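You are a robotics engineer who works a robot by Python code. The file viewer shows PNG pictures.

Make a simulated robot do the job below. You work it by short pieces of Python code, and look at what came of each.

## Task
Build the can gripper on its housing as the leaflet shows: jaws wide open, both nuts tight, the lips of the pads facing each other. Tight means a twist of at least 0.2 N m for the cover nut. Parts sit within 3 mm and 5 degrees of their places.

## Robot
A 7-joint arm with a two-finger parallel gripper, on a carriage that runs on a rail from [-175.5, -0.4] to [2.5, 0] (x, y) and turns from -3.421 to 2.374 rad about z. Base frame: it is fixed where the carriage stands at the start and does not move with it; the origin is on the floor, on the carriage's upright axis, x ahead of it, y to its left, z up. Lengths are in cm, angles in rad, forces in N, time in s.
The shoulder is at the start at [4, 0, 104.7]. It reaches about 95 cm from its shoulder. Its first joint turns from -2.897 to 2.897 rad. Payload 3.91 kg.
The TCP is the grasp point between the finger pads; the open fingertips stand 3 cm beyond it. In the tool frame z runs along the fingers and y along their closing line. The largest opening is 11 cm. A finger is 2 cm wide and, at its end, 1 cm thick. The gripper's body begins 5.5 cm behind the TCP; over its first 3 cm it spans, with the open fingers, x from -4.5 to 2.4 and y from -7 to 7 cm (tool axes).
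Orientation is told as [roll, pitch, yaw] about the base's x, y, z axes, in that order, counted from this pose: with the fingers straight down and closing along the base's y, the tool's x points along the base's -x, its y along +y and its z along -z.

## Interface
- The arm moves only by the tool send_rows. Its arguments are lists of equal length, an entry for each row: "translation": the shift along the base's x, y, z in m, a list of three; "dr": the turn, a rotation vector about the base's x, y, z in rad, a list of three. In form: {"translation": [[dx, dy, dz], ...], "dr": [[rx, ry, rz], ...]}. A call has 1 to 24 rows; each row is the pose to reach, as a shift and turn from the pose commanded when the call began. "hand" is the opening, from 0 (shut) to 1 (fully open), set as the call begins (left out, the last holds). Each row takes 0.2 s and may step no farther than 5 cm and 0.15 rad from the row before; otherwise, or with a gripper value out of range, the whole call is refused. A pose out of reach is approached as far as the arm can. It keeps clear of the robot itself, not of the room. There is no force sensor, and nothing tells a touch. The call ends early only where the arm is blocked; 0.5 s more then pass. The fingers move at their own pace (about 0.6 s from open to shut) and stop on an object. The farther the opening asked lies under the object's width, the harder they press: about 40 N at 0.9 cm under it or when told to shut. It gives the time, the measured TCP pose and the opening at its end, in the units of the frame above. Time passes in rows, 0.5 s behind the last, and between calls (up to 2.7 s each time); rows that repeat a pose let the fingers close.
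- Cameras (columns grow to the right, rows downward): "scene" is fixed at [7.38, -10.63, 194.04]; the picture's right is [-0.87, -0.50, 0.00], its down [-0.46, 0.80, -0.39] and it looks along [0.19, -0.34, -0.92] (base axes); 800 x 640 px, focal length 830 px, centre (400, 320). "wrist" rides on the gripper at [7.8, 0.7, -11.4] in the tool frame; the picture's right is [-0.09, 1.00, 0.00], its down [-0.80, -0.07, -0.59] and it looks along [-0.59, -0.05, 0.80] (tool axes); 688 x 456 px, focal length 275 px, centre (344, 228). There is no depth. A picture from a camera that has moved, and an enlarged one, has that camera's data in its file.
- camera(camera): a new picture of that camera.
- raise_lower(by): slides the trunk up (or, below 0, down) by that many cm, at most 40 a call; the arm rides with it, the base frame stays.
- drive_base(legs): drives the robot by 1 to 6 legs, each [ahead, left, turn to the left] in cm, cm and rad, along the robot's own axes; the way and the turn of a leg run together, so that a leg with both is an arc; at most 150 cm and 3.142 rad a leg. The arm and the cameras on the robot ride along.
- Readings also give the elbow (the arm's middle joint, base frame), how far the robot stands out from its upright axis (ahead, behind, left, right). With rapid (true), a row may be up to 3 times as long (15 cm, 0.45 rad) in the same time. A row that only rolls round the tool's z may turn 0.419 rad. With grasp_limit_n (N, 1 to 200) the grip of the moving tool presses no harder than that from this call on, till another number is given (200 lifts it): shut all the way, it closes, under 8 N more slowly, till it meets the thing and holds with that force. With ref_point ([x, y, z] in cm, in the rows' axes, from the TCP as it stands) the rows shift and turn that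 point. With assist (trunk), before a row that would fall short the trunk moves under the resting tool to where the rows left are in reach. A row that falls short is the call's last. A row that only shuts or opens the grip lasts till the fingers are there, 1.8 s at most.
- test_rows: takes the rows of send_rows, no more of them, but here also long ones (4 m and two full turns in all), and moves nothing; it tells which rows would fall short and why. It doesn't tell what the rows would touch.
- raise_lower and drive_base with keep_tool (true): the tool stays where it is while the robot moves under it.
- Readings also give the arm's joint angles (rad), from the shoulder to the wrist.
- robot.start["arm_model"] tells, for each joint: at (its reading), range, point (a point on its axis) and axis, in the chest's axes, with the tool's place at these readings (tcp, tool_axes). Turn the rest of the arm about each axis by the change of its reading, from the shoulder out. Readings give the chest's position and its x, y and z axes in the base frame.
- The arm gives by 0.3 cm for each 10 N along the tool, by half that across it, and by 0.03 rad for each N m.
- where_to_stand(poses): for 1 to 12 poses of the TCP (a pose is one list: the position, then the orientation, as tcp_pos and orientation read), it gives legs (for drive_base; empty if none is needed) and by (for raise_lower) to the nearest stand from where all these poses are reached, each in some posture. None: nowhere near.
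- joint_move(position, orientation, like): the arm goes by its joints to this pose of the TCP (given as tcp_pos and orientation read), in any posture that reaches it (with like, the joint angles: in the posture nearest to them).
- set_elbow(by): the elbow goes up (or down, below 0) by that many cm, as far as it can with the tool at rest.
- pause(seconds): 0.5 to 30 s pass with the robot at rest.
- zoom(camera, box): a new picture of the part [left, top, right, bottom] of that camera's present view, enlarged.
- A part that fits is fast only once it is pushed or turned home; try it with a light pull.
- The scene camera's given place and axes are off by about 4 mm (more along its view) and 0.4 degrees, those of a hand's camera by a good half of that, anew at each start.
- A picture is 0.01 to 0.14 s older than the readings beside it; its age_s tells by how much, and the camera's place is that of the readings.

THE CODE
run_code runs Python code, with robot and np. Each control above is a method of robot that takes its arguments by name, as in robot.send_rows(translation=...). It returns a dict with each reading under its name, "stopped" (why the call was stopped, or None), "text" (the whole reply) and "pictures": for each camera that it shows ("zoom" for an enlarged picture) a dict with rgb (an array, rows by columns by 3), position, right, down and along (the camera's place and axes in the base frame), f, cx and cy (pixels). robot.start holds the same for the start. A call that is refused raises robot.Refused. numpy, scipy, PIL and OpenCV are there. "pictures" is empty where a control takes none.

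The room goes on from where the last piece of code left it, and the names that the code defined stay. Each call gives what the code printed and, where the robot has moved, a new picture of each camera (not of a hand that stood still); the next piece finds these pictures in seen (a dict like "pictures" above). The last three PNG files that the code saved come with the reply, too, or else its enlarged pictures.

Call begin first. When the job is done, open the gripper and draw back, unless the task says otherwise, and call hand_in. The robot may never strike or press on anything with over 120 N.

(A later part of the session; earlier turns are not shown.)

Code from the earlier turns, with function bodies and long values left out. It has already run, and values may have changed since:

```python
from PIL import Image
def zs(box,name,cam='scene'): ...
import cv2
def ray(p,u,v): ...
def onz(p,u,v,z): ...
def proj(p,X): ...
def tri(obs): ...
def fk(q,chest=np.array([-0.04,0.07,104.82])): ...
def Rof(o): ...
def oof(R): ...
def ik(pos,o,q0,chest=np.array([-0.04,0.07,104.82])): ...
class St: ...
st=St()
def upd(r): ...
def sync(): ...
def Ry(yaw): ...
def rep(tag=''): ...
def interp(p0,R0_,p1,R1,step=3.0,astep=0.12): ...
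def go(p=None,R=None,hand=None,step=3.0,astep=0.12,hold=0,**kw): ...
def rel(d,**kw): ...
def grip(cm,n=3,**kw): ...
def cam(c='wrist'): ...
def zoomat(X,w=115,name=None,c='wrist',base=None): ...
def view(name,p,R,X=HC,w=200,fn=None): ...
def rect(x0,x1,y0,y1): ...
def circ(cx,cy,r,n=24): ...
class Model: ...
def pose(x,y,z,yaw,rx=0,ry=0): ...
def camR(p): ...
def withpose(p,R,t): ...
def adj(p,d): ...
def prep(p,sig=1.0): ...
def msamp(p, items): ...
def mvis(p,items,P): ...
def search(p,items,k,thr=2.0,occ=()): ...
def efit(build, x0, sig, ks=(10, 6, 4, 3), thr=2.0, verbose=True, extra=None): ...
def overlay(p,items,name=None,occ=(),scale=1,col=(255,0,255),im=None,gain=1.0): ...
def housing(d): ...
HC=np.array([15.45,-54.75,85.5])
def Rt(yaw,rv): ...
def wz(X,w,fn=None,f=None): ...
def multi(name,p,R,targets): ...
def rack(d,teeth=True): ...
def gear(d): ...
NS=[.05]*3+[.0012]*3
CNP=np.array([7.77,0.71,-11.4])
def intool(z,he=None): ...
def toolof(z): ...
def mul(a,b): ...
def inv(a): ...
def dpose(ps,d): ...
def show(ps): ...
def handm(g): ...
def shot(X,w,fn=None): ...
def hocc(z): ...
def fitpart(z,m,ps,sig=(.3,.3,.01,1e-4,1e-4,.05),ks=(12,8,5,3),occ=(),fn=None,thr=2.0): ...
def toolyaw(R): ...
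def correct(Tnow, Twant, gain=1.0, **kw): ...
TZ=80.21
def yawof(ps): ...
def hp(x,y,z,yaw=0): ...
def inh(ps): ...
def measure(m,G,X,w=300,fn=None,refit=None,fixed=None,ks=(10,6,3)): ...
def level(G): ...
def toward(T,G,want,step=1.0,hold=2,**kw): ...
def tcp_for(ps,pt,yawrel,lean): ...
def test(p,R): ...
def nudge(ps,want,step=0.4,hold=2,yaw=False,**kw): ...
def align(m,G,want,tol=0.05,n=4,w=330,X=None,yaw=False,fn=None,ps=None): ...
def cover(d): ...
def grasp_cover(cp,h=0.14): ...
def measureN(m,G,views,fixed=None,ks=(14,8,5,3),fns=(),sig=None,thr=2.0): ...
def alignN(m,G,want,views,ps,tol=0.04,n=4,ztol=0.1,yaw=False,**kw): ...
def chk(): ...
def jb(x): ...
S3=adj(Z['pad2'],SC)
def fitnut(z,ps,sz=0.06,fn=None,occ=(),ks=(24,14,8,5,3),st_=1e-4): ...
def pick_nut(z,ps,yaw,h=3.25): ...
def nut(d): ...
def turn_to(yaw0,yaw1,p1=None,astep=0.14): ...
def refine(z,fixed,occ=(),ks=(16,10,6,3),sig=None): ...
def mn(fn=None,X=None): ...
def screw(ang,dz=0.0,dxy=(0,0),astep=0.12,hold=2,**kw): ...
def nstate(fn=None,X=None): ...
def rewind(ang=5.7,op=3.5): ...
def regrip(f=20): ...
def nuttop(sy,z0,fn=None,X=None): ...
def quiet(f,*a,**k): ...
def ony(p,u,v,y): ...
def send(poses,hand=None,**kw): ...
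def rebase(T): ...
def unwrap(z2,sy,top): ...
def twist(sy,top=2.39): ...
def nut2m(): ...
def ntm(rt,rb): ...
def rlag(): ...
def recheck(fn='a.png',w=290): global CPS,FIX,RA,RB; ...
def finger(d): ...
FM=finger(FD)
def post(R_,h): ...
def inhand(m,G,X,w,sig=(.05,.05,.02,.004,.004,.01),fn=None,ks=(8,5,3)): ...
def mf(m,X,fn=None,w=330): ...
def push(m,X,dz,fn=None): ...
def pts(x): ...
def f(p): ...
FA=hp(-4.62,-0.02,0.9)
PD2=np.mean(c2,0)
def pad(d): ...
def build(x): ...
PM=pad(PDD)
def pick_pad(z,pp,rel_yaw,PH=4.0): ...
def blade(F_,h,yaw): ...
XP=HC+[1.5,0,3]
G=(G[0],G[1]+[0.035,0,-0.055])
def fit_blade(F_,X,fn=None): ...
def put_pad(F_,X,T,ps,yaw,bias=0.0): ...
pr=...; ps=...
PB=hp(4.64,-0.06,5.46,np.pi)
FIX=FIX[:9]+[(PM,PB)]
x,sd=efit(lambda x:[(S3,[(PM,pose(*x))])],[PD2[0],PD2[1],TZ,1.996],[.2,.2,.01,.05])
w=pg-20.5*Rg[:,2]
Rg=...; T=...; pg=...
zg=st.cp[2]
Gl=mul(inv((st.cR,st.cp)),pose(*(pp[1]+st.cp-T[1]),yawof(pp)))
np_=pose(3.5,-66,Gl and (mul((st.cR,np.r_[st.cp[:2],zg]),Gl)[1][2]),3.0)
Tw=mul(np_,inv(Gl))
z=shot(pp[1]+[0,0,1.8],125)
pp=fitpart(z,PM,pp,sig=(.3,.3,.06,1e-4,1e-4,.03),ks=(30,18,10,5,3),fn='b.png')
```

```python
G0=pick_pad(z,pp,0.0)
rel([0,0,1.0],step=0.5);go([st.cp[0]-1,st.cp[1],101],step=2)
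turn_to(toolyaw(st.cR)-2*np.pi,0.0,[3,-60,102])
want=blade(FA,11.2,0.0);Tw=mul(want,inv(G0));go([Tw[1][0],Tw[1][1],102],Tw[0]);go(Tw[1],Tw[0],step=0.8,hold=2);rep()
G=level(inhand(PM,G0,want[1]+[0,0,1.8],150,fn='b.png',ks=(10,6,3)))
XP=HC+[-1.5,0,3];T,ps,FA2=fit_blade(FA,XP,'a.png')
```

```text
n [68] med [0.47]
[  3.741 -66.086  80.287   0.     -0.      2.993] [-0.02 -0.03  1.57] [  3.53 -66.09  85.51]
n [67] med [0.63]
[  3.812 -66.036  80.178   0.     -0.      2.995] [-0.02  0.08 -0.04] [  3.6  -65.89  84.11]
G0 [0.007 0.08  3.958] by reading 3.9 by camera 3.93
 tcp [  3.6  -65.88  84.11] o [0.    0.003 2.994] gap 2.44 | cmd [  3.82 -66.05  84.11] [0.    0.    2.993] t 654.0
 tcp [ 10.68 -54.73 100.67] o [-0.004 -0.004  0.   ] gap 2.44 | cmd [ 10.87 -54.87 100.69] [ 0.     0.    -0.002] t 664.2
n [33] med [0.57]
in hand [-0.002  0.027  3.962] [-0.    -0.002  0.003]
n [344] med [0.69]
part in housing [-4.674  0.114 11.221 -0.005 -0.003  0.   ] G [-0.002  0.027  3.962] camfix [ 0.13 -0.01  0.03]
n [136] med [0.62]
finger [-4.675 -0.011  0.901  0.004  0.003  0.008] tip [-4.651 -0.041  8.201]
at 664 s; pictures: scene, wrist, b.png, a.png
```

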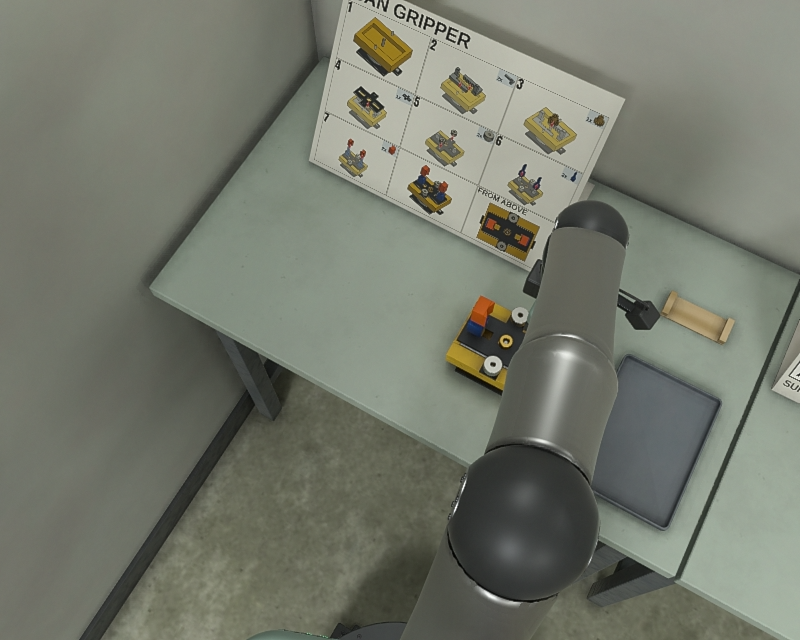

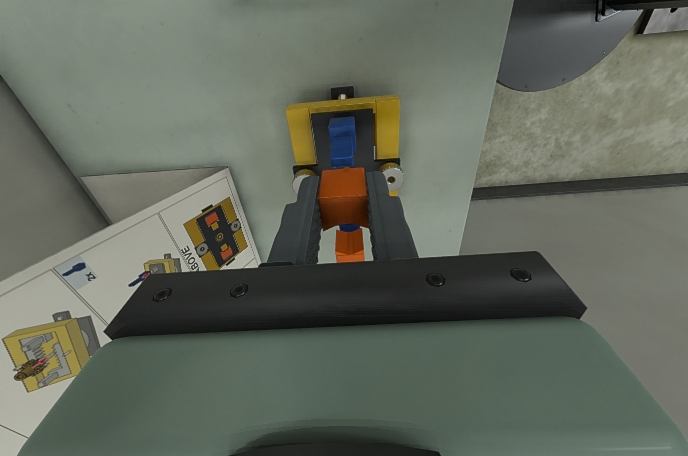

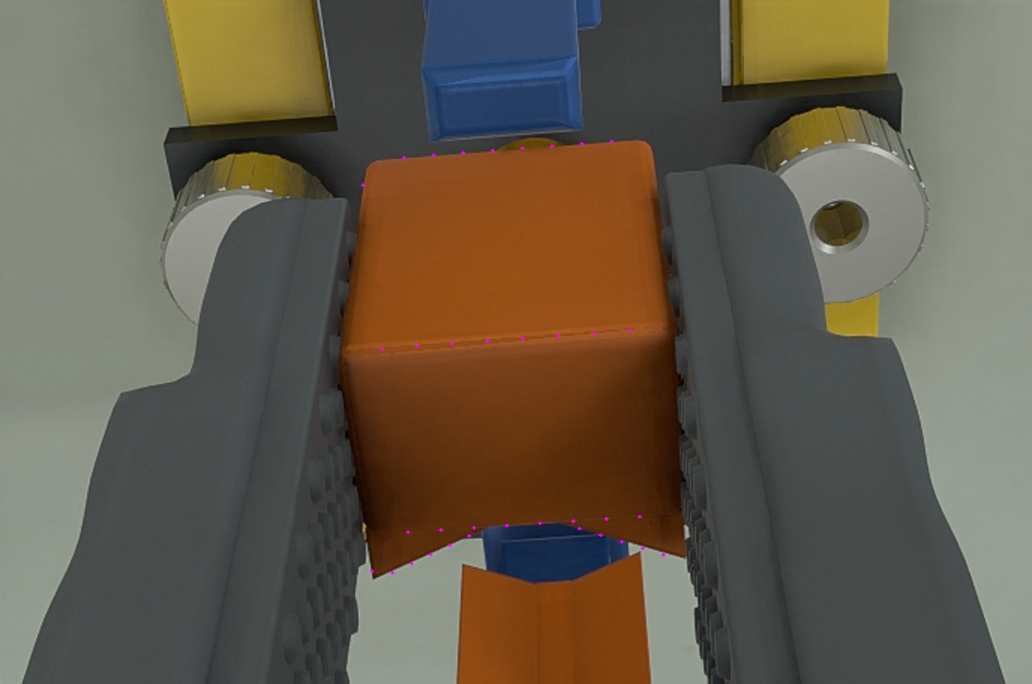

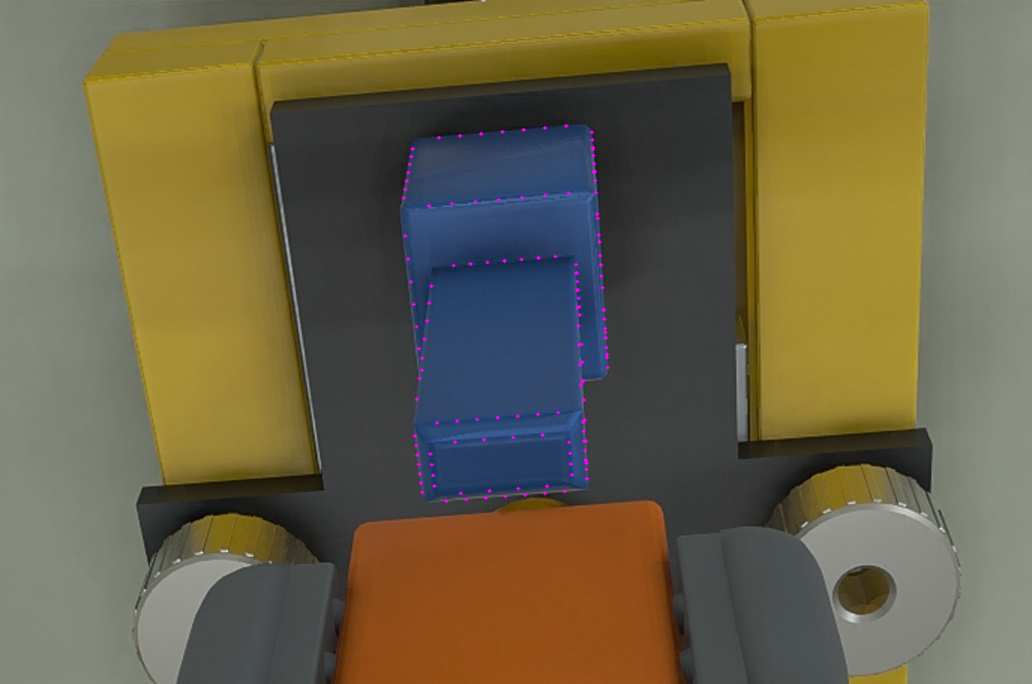

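```python
FA=FA2;FIX[7]=(FM,FA)
T,ps,pr=put_pad(FA,XP,T,ps,0.0)
assert inh(ps)[2]<8.0
for i in range(9):
    T,ps,pr=push(PM,XP,0.6 if inh(ps)[2]>6.2 else 0.4,'a.png')
    if pr>0.75: break
```

```text
n [226] med [0.45]
part in housing [-4.775 -0.172  8.581  0.003  0.     0.007] G [-0.002  0.027  3.962] camfix [ 0.09 -0.04 -0.01]
[-0.12 -0.13  8.58]
n [241] med [0.41]
part in housing [-4.591 -0.063  8.568  0.003  0.     0.007] G [-0.002  0.027  3.962] camfix [ 0.01  0.   -0.03]
[ 0.06 -0.02  8.57]
part [-4.709 -0.079  7.804  0.003  0.     0.006] press 0.0 read -0.04
part [-4.614 -0.061  7.13   0.004  0.002  0.007] press -0.07 read -0.04
part [-4.685  0.014  6.498  0.004 -0.     0.007] press -0.1 read 0.05
part [-4.657 -0.083  5.935  0.004 -0.001  0.007] press -0.06 read -0.08
part [-4.652 -0.032  5.604  0.004  0.     0.007] press 0.0 read -0.11
part [-4.584 -0.035  5.274  0.003  0.001  0.007] press 0.07 read 0.17
part [-4.595 -0.058  5.288  0.001 -0.     0.009] press 0.49 read 0.56
part [-4.597 -0.075  5.285 -0.    -0.     0.009] press 0.88 read 0.95
at 679 s; pictures: scene, wrist, a.png
```

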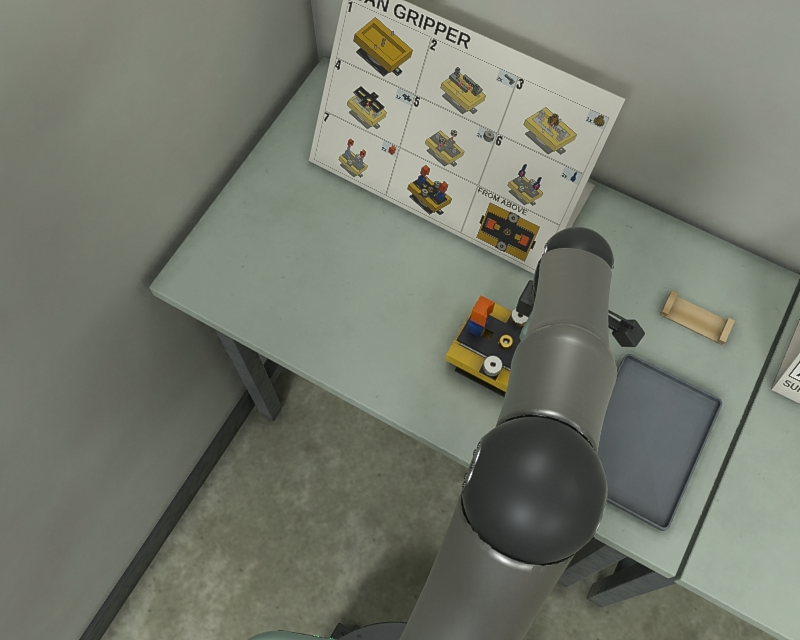

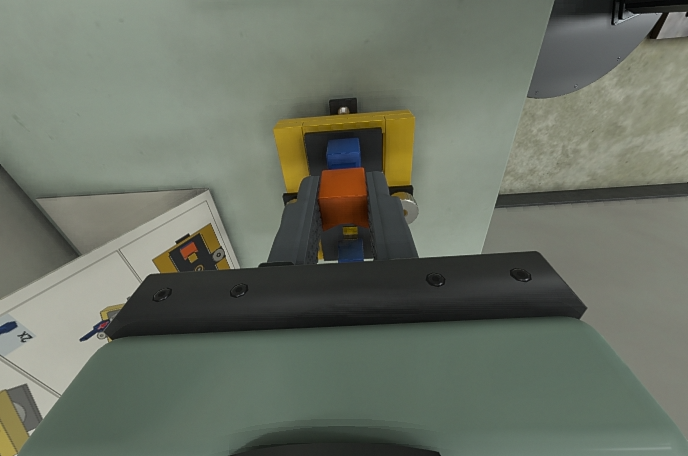

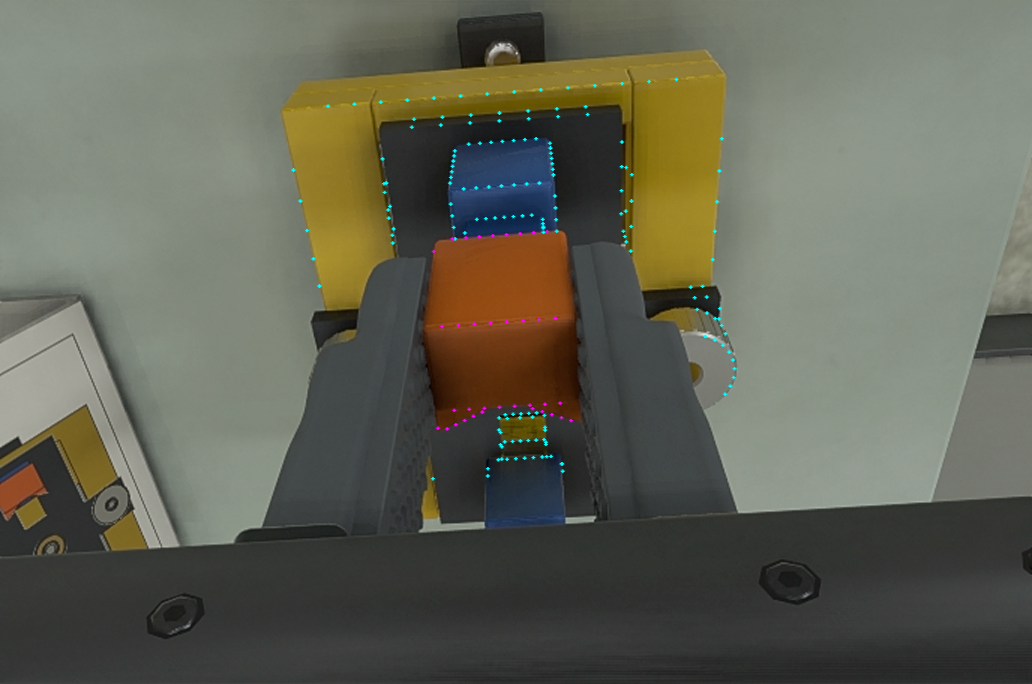

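```python
print(pr, st.cp)
rel([0,0,pr-0.1],step=0.25,hold=1)
grip(4.0,3)
rel([0,0,5.5],step=1.0)
rep()
print(st.cp)
```

```text
0.8848808093186449 [ 10.86514408 -54.78522855  93.89180923]
 tcp [ 10.71 -54.84 100.11] o [ 0.004 -0.001  0.009] gap 4.05 | cmd [ 10.87 -54.79 100.18] [0.    0.    0.009] t 683.0
[ 10.86514408 -54.78522855 100.17669004]
at 683 s; pictures: scene, wrist
```

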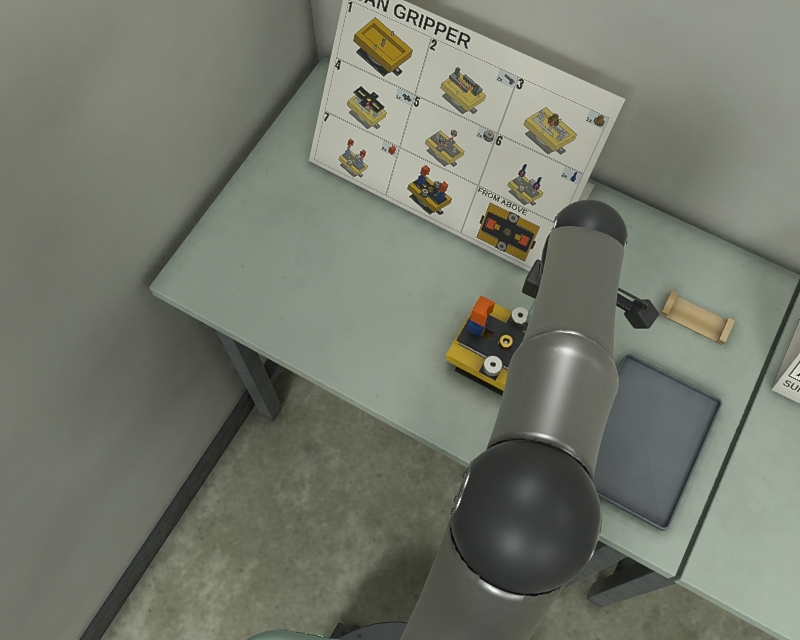

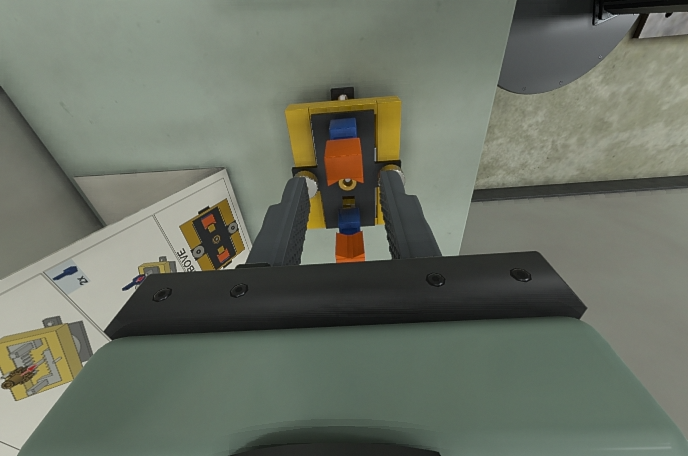

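```python
PA=hp(-4.62,-0.05,5.35,0); FIX=FIX[:10]+[(PM,PA)]
go([15.5,-47,102],0.0)
turn_to(0.0,-np.pi/2,[15.5,-47,102])
rep()
```

```text
 tcp [ 15.3  -47.06 101.99] o [ 0.004  0.004 -1.57 ] gap 4.05 | cmd [ 15.5 -47.  102. ] [ 0.     0.    -1.571] t 687.0
at 687 s; pictures: scene, wrist
```

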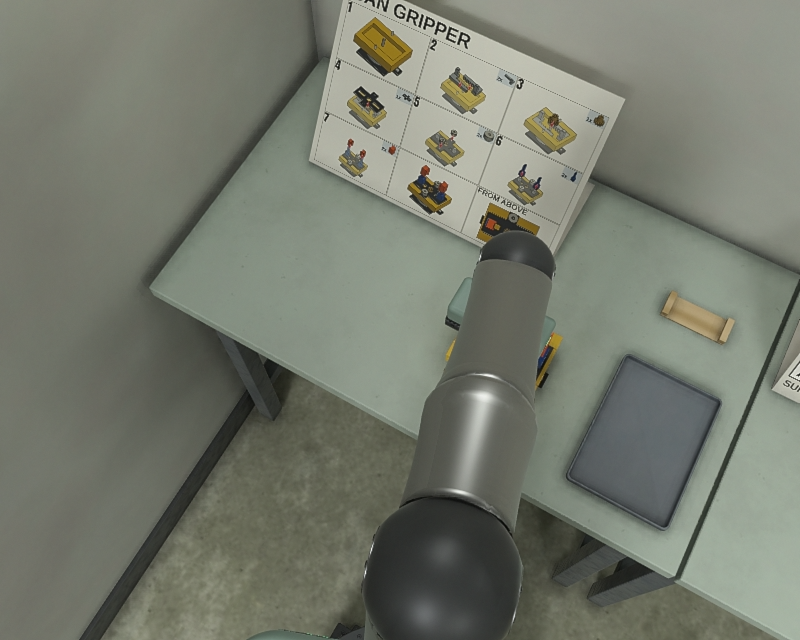

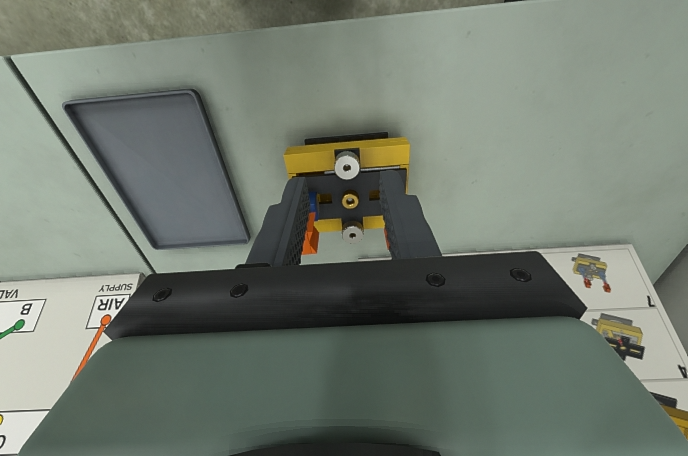

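```python
go([15.5,-47,100],Rt(-np.pi/2,[-0.45,0,0]),hand=1.0,hold=3)
rep()
z=shot((15.45,-54.75,88.5),200,'a.png')
```

```text
tcp [ 15.33 -47.14 100.03] o [ 0.003 -0.45  -1.574] gap 10.94 | cmd [ 15.5 -47.  100. ] [-0.    -0.45  -1.571] t 688.4
at 688 s; pictures: scene, wrist, a.png
```

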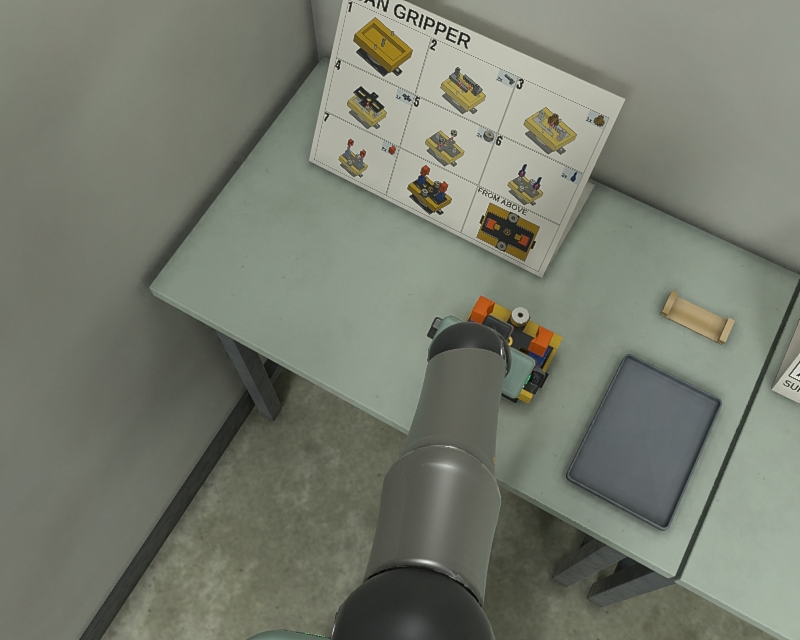

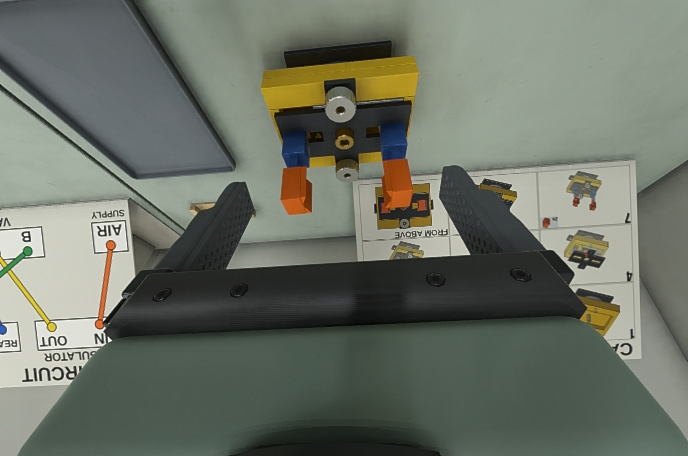

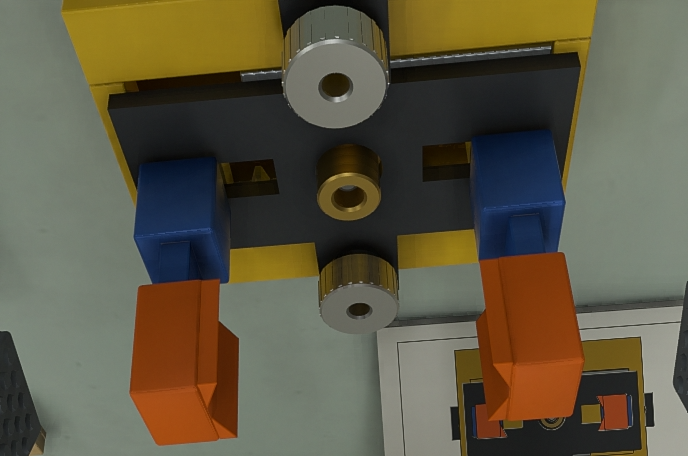

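```python
z=shot((15.45,-54.75,87.5),250)
z,dx=refine(z,FIX)
print(dx)
names='housing RA RB gear cover nutN nutF FA FB PB PA'.split()
def jb(x):
    L=list(FIX[:7])+[(FIX[7+i][0],dpose(FIX[7+i][1],x[6+6*i:12+6*i])) for i in range(4)]
    return [(adj(z,x[:6]),L,hocc(z))]
x,sd=efit(jb,np.zeros(30),np.r_[NS,np.tile([.1,.03,.2,.01,.01,.02],4)],ks=(10,6,4,3),thr=1.0)
B=jb(x)[0]
for n,(m,p) in zip(names,B[1]): print(n,inh(p))
print(np.round(sd[6:].reshape(4,6),3))
im=overlay(B[0],B[1],None,scale=1.5,gain=1.3)
Image.fromarray(im[::-1,::-1]).save('a.png')
z1=B[0]
Image.fromarray(cv2.resize(z['rgb'],None,fx=1.5,fy=1.5,interpolation=cv2.INTER_CUBIC)[::-1,::-1]).save('b.png')
zl=robot.zoom(camera='scene',box=[385,150,485,230])['pictures']['zoom'];Image.fromarray(zl['rgb']).save('c.png')
```

```text
n [638] med [0.57]
[-0.03925643  0.08688734 -0.13706809  0.00250892 -0.00078977 -0.00076709]
n [652] med [0.4]
housing [0. 0. 0. 0. 0. 0.]
RA [-4.63  -0.052 -1.19   0.     0.     0.   ]
RB [ 4.615 -0.017 -1.19   0.     0.     3.142]
gear [ 0.033 -0.003 -1.19   0.    -0.     1.566]
cover [ 0.067 -0.08   0.015  0.001  0.    -0.003]
nutN [0.  4.2 0.6 0.  0.  0. ]
nutF [ 0.  -4.2  0.6  0.   0.   0. ]
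FA [-4.632 -0.008  0.858  0.006  0.002  0.006]
FB [ 4.611 -0.064  0.84  -0.009 -0.     0.008]
PB [ 4.529 -0.06   5.394  0.006  0.003 -3.137]
PA [-4.599 -0.051  5.325 -0.01   0.004  0.012]
[[0.022 0.029 0.044 0.009 0.008 0.013]
 [0.021 0.029 0.049 0.009 0.007 0.013]
 [0.023 0.029 0.032 0.008 0.007 0.01 ]
 [0.024 0.029 0.032 0.008 0.007 0.01 ]]
at 688 s; pictures: a.png, b.png, c.png
```

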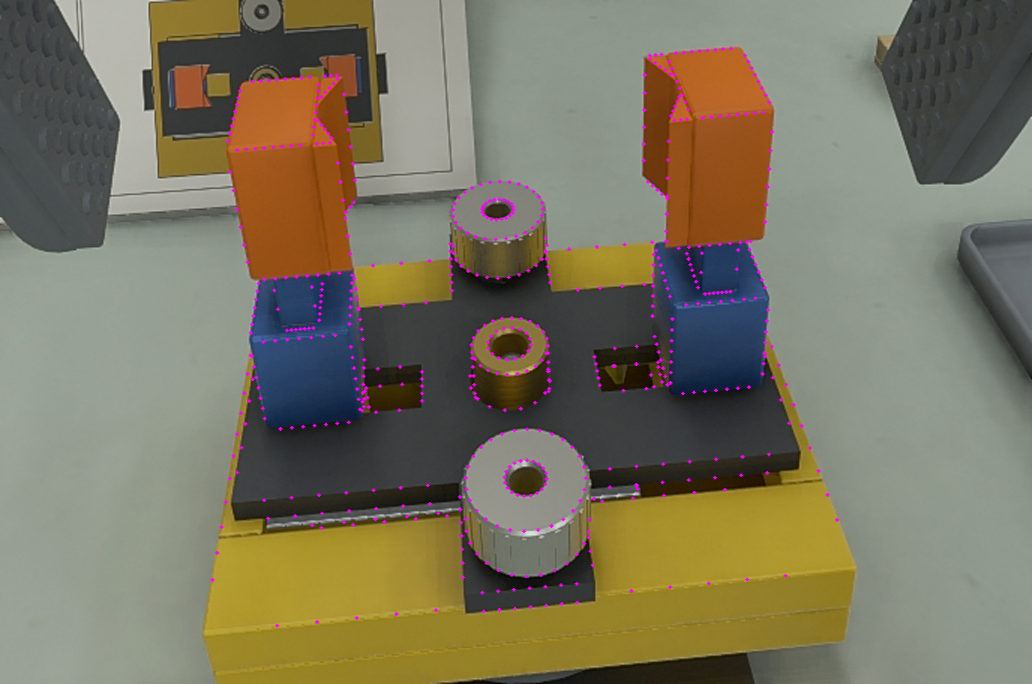

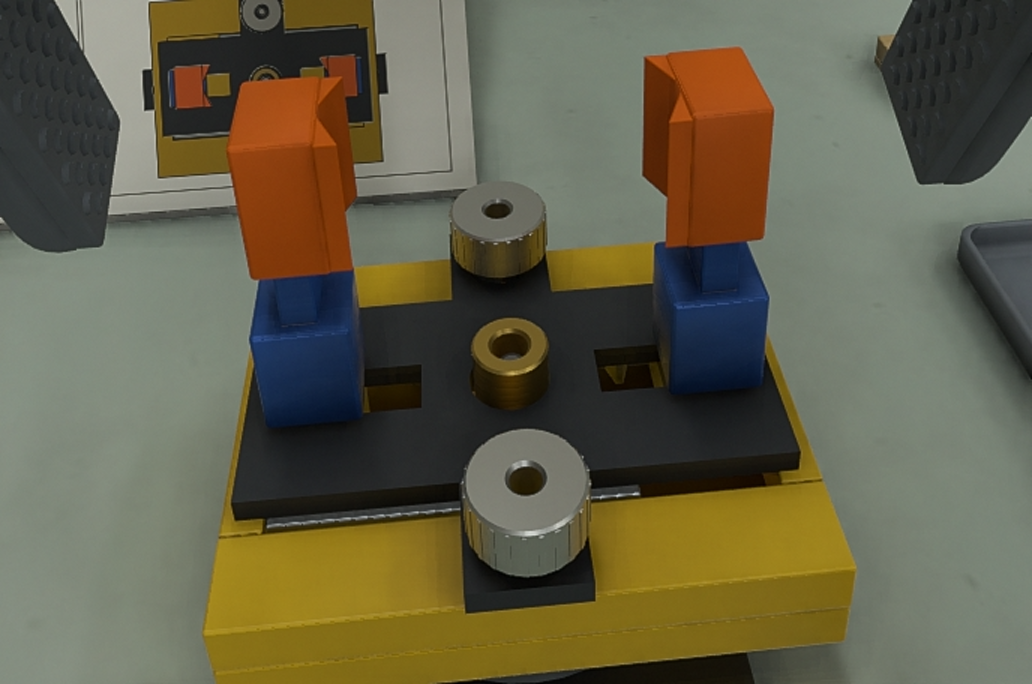

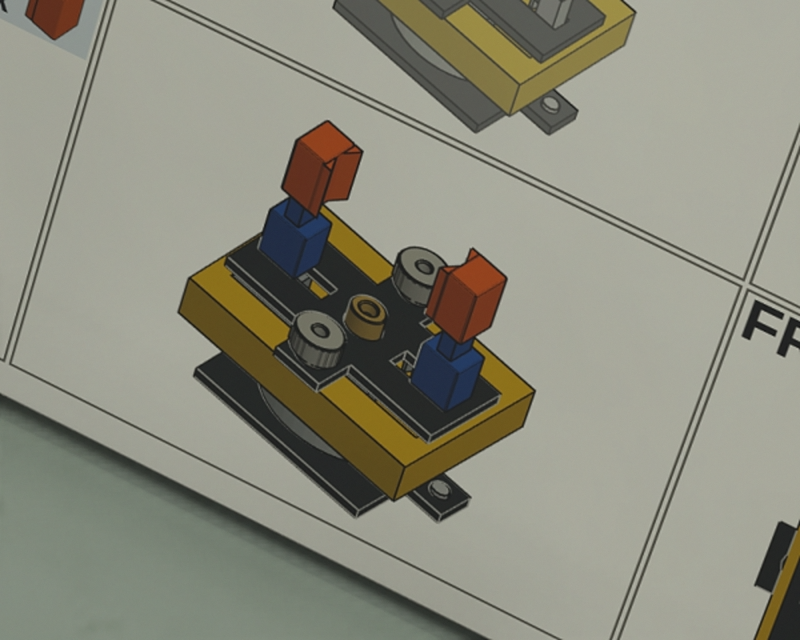

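```python
FIX=B[1]
go([15.5,-47,95.5],Rt(-np.pi/2,[-0.55,0,0]),hold=2,step=2)
rep()
z=shot((15.45,-54.75,89),220)
z,dx=refine(z,FIX)
print(dx)
zz2=z
def jb(x):
    L=list(FIX[:7])+[(FIX[7+i][0],dpose(FIX[7+i][1],x[12+6*i:18+6*i])) for i in range(4)]
    return [(adj(zz2,x[:6]),L,hocc(zz2)),(adj(z1,x[6:12]),L,hocc(z1))]
x,sd=efit(jb,np.zeros(36),np.r_[NS,NS,np.tile([.1,.05,.2,.01,.01,.02],4)],ks=(8,6,4,3),thr=1.0)
B=jb(x)[0]
for n,(m,p) in list(zip(names,B[1]))[7:]: print(n,inh(p))
print(np.round(sd[12:].reshape(4,6),3))
im=overlay(B[0],B[1],None,scale=1.5,gain=1.3)
Image.fromarray(im[::-1,::-1]).save('a.png')
```

```text
tcp [ 15.48 -47.04  95.33] o [ 0.003 -0.548 -1.572] gap 10.94 | cmd [ 15.5 -47.   95.5] [-0.    -0.55  -1.571] t 689.7
n [597] med [0.49]
[ 0.04903716  0.06250503 -0.13571651  0.00179445  0.00006896 -0.00114791]
n [603, 648] med [0.38, 0.34]
FA [-4.62  -0.002  0.842  0.01   0.001  0.003]
FB [ 4.597 -0.071  0.845 -0.019 -0.002  0.013]
PB [ 4.526 -0.081  5.356  0.017  0.008 -3.138]
PA [-4.596 -0.066  5.315 -0.02   0.009  0.018]
[[0.017 0.039 0.035 0.008 0.006 0.009]
 [0.016 0.042 0.04  0.008 0.006 0.009]
 [0.018 0.038 0.027 0.007 0.006 0.007]
 [0.018 0.037 0.026 0.006 0.006 0.007]]
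at 690 s; pictures: scene, wrist, a.png
```

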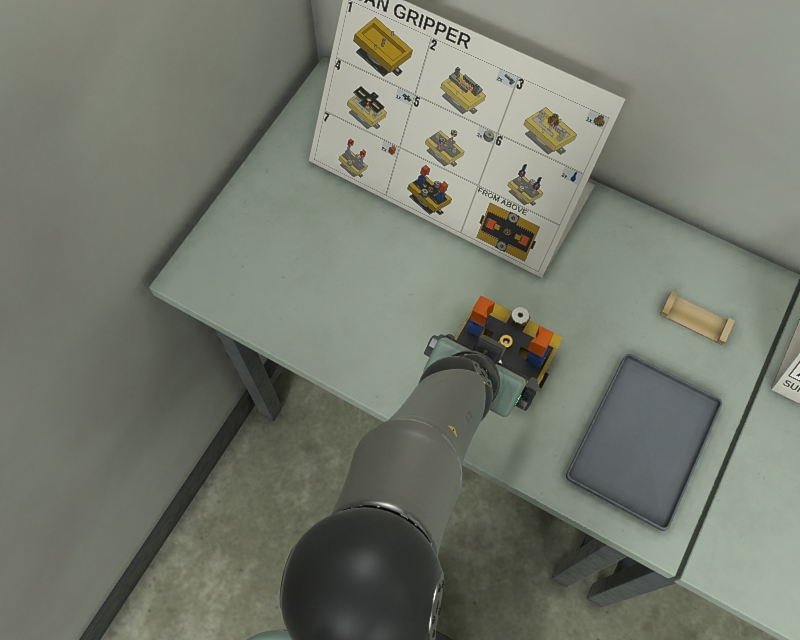

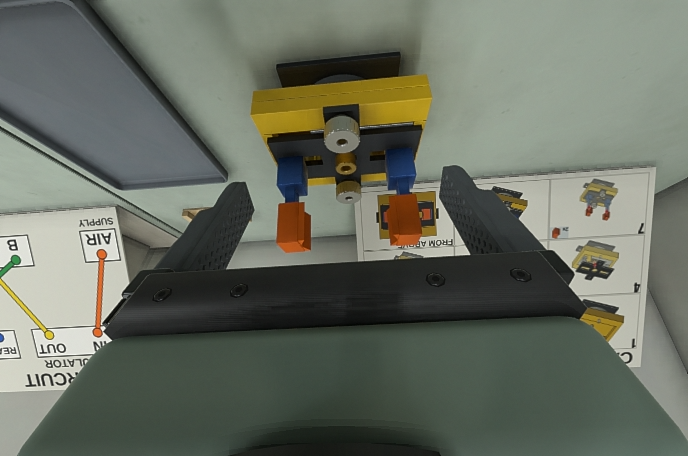

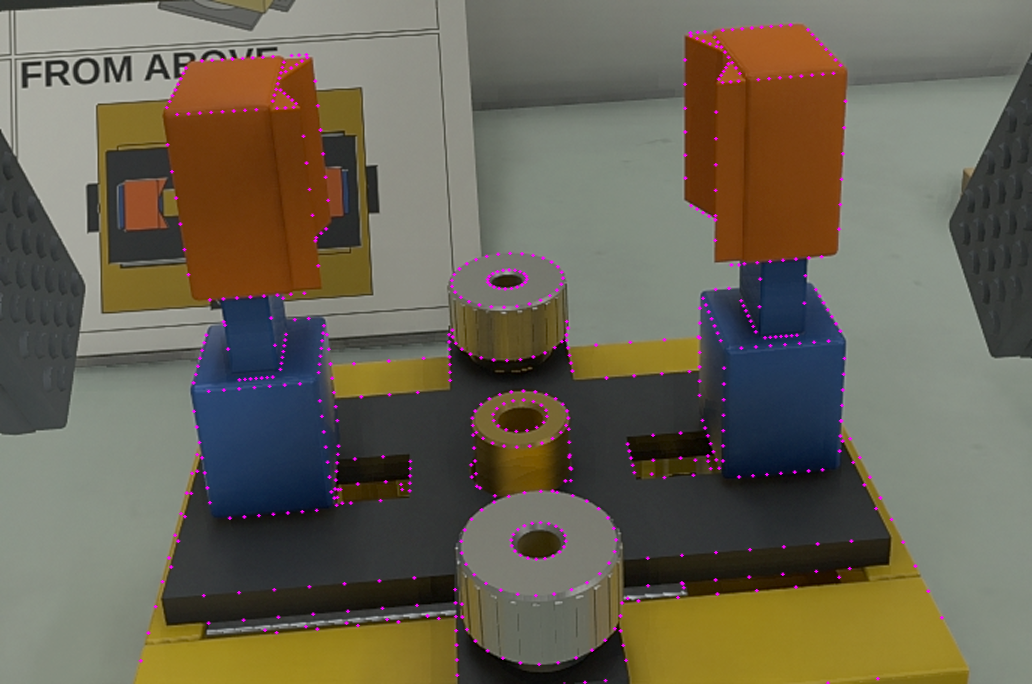

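```python
go([15.5,-45,104],Rt(-np.pi/2,[-0.3,0,0]),hand=1.0)
go([-8,-44,110],Ry(-np.pi/2),hold=2)
rep()
zl=robot.zoom(camera='scene',box=[435,285,585,405])['pictures']['zoom'];Image.fromarray(zl['rgb']).save('a.png')
zl=robot.zoom(camera='scene',box=[290,0,640,280])['pictures']['zoom'];Image.fromarray(zl['rgb']).save('b.png')
Image.fromarray(robot.start['pictures']['scene']['rgb']).save('c.png')
```

```text
tcp [ -8.27 -44.09 109.87] o [ 0.001  0.003 -1.567] gap 10.94 | cmd [ -8. -44. 110.] [ 0.     0.    -1.571] t 693.7
at 694 s; pictures: scene, wrist, a.png, b.png, c.png
```

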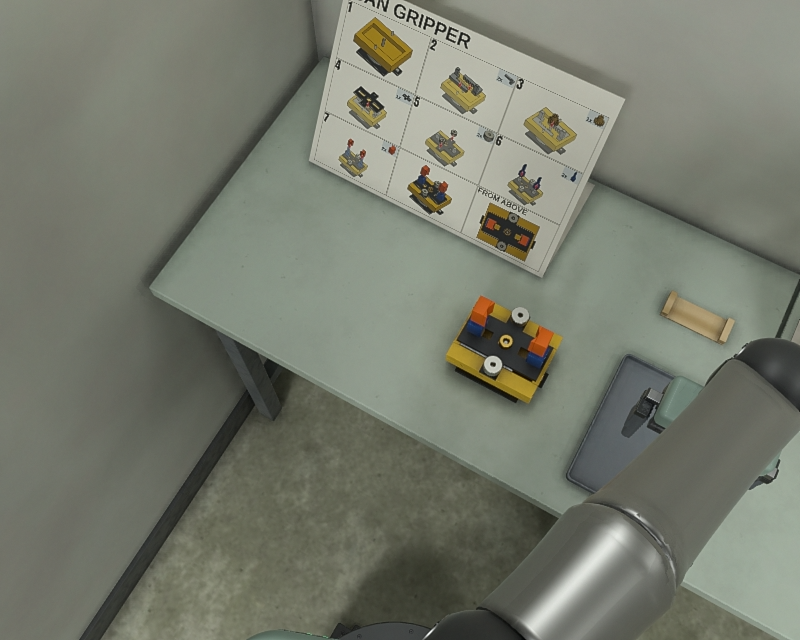

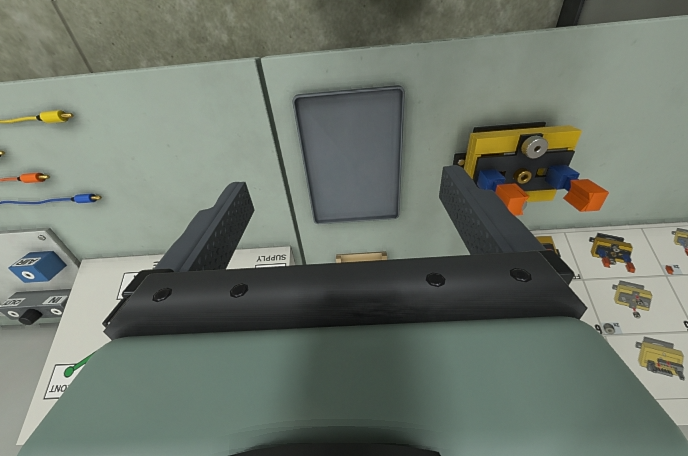

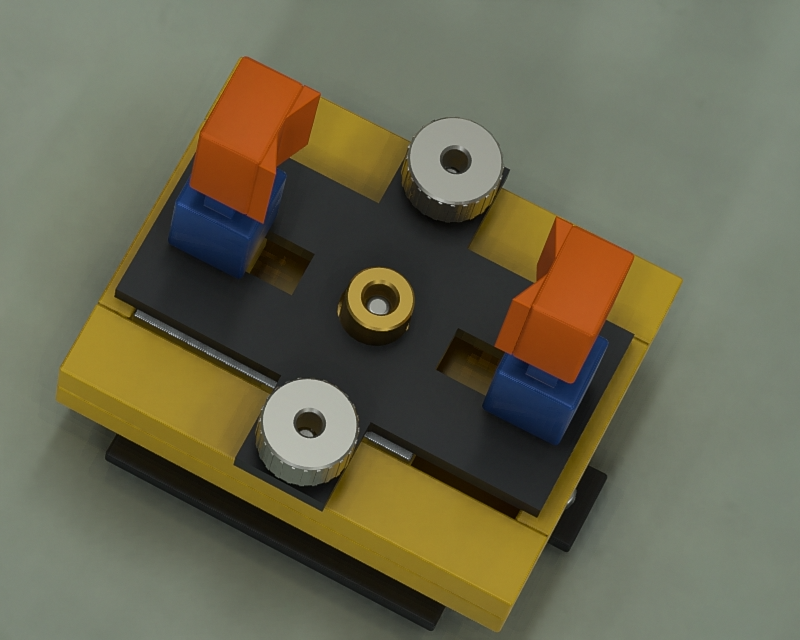

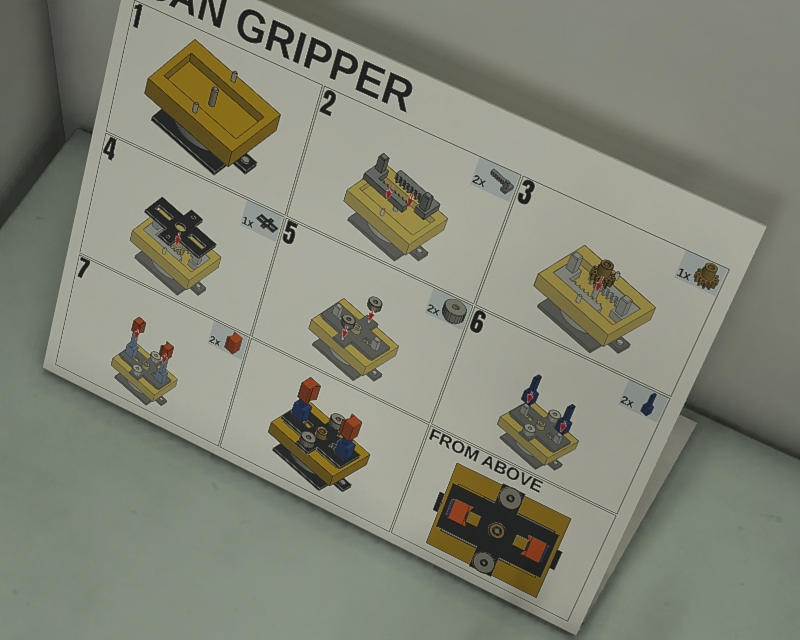

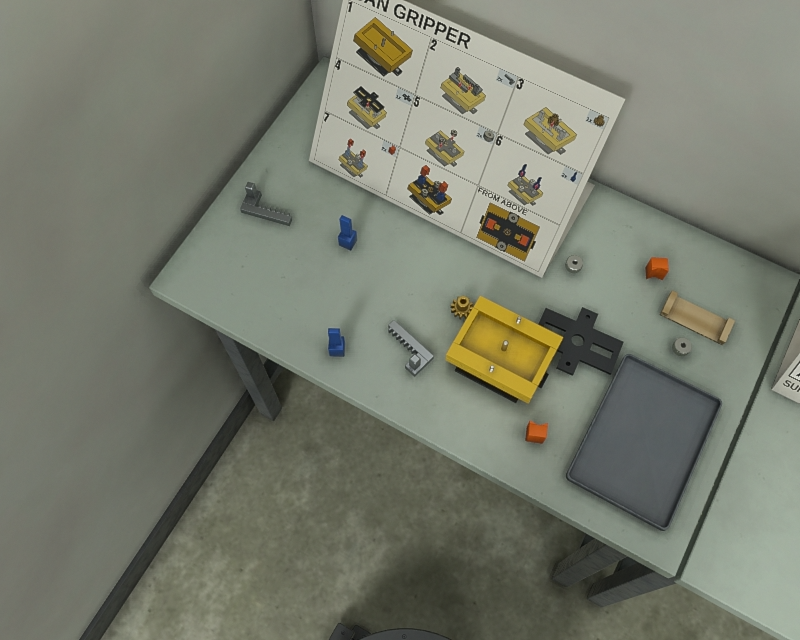

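Request:
hand_in()

```text
Handed in.
```

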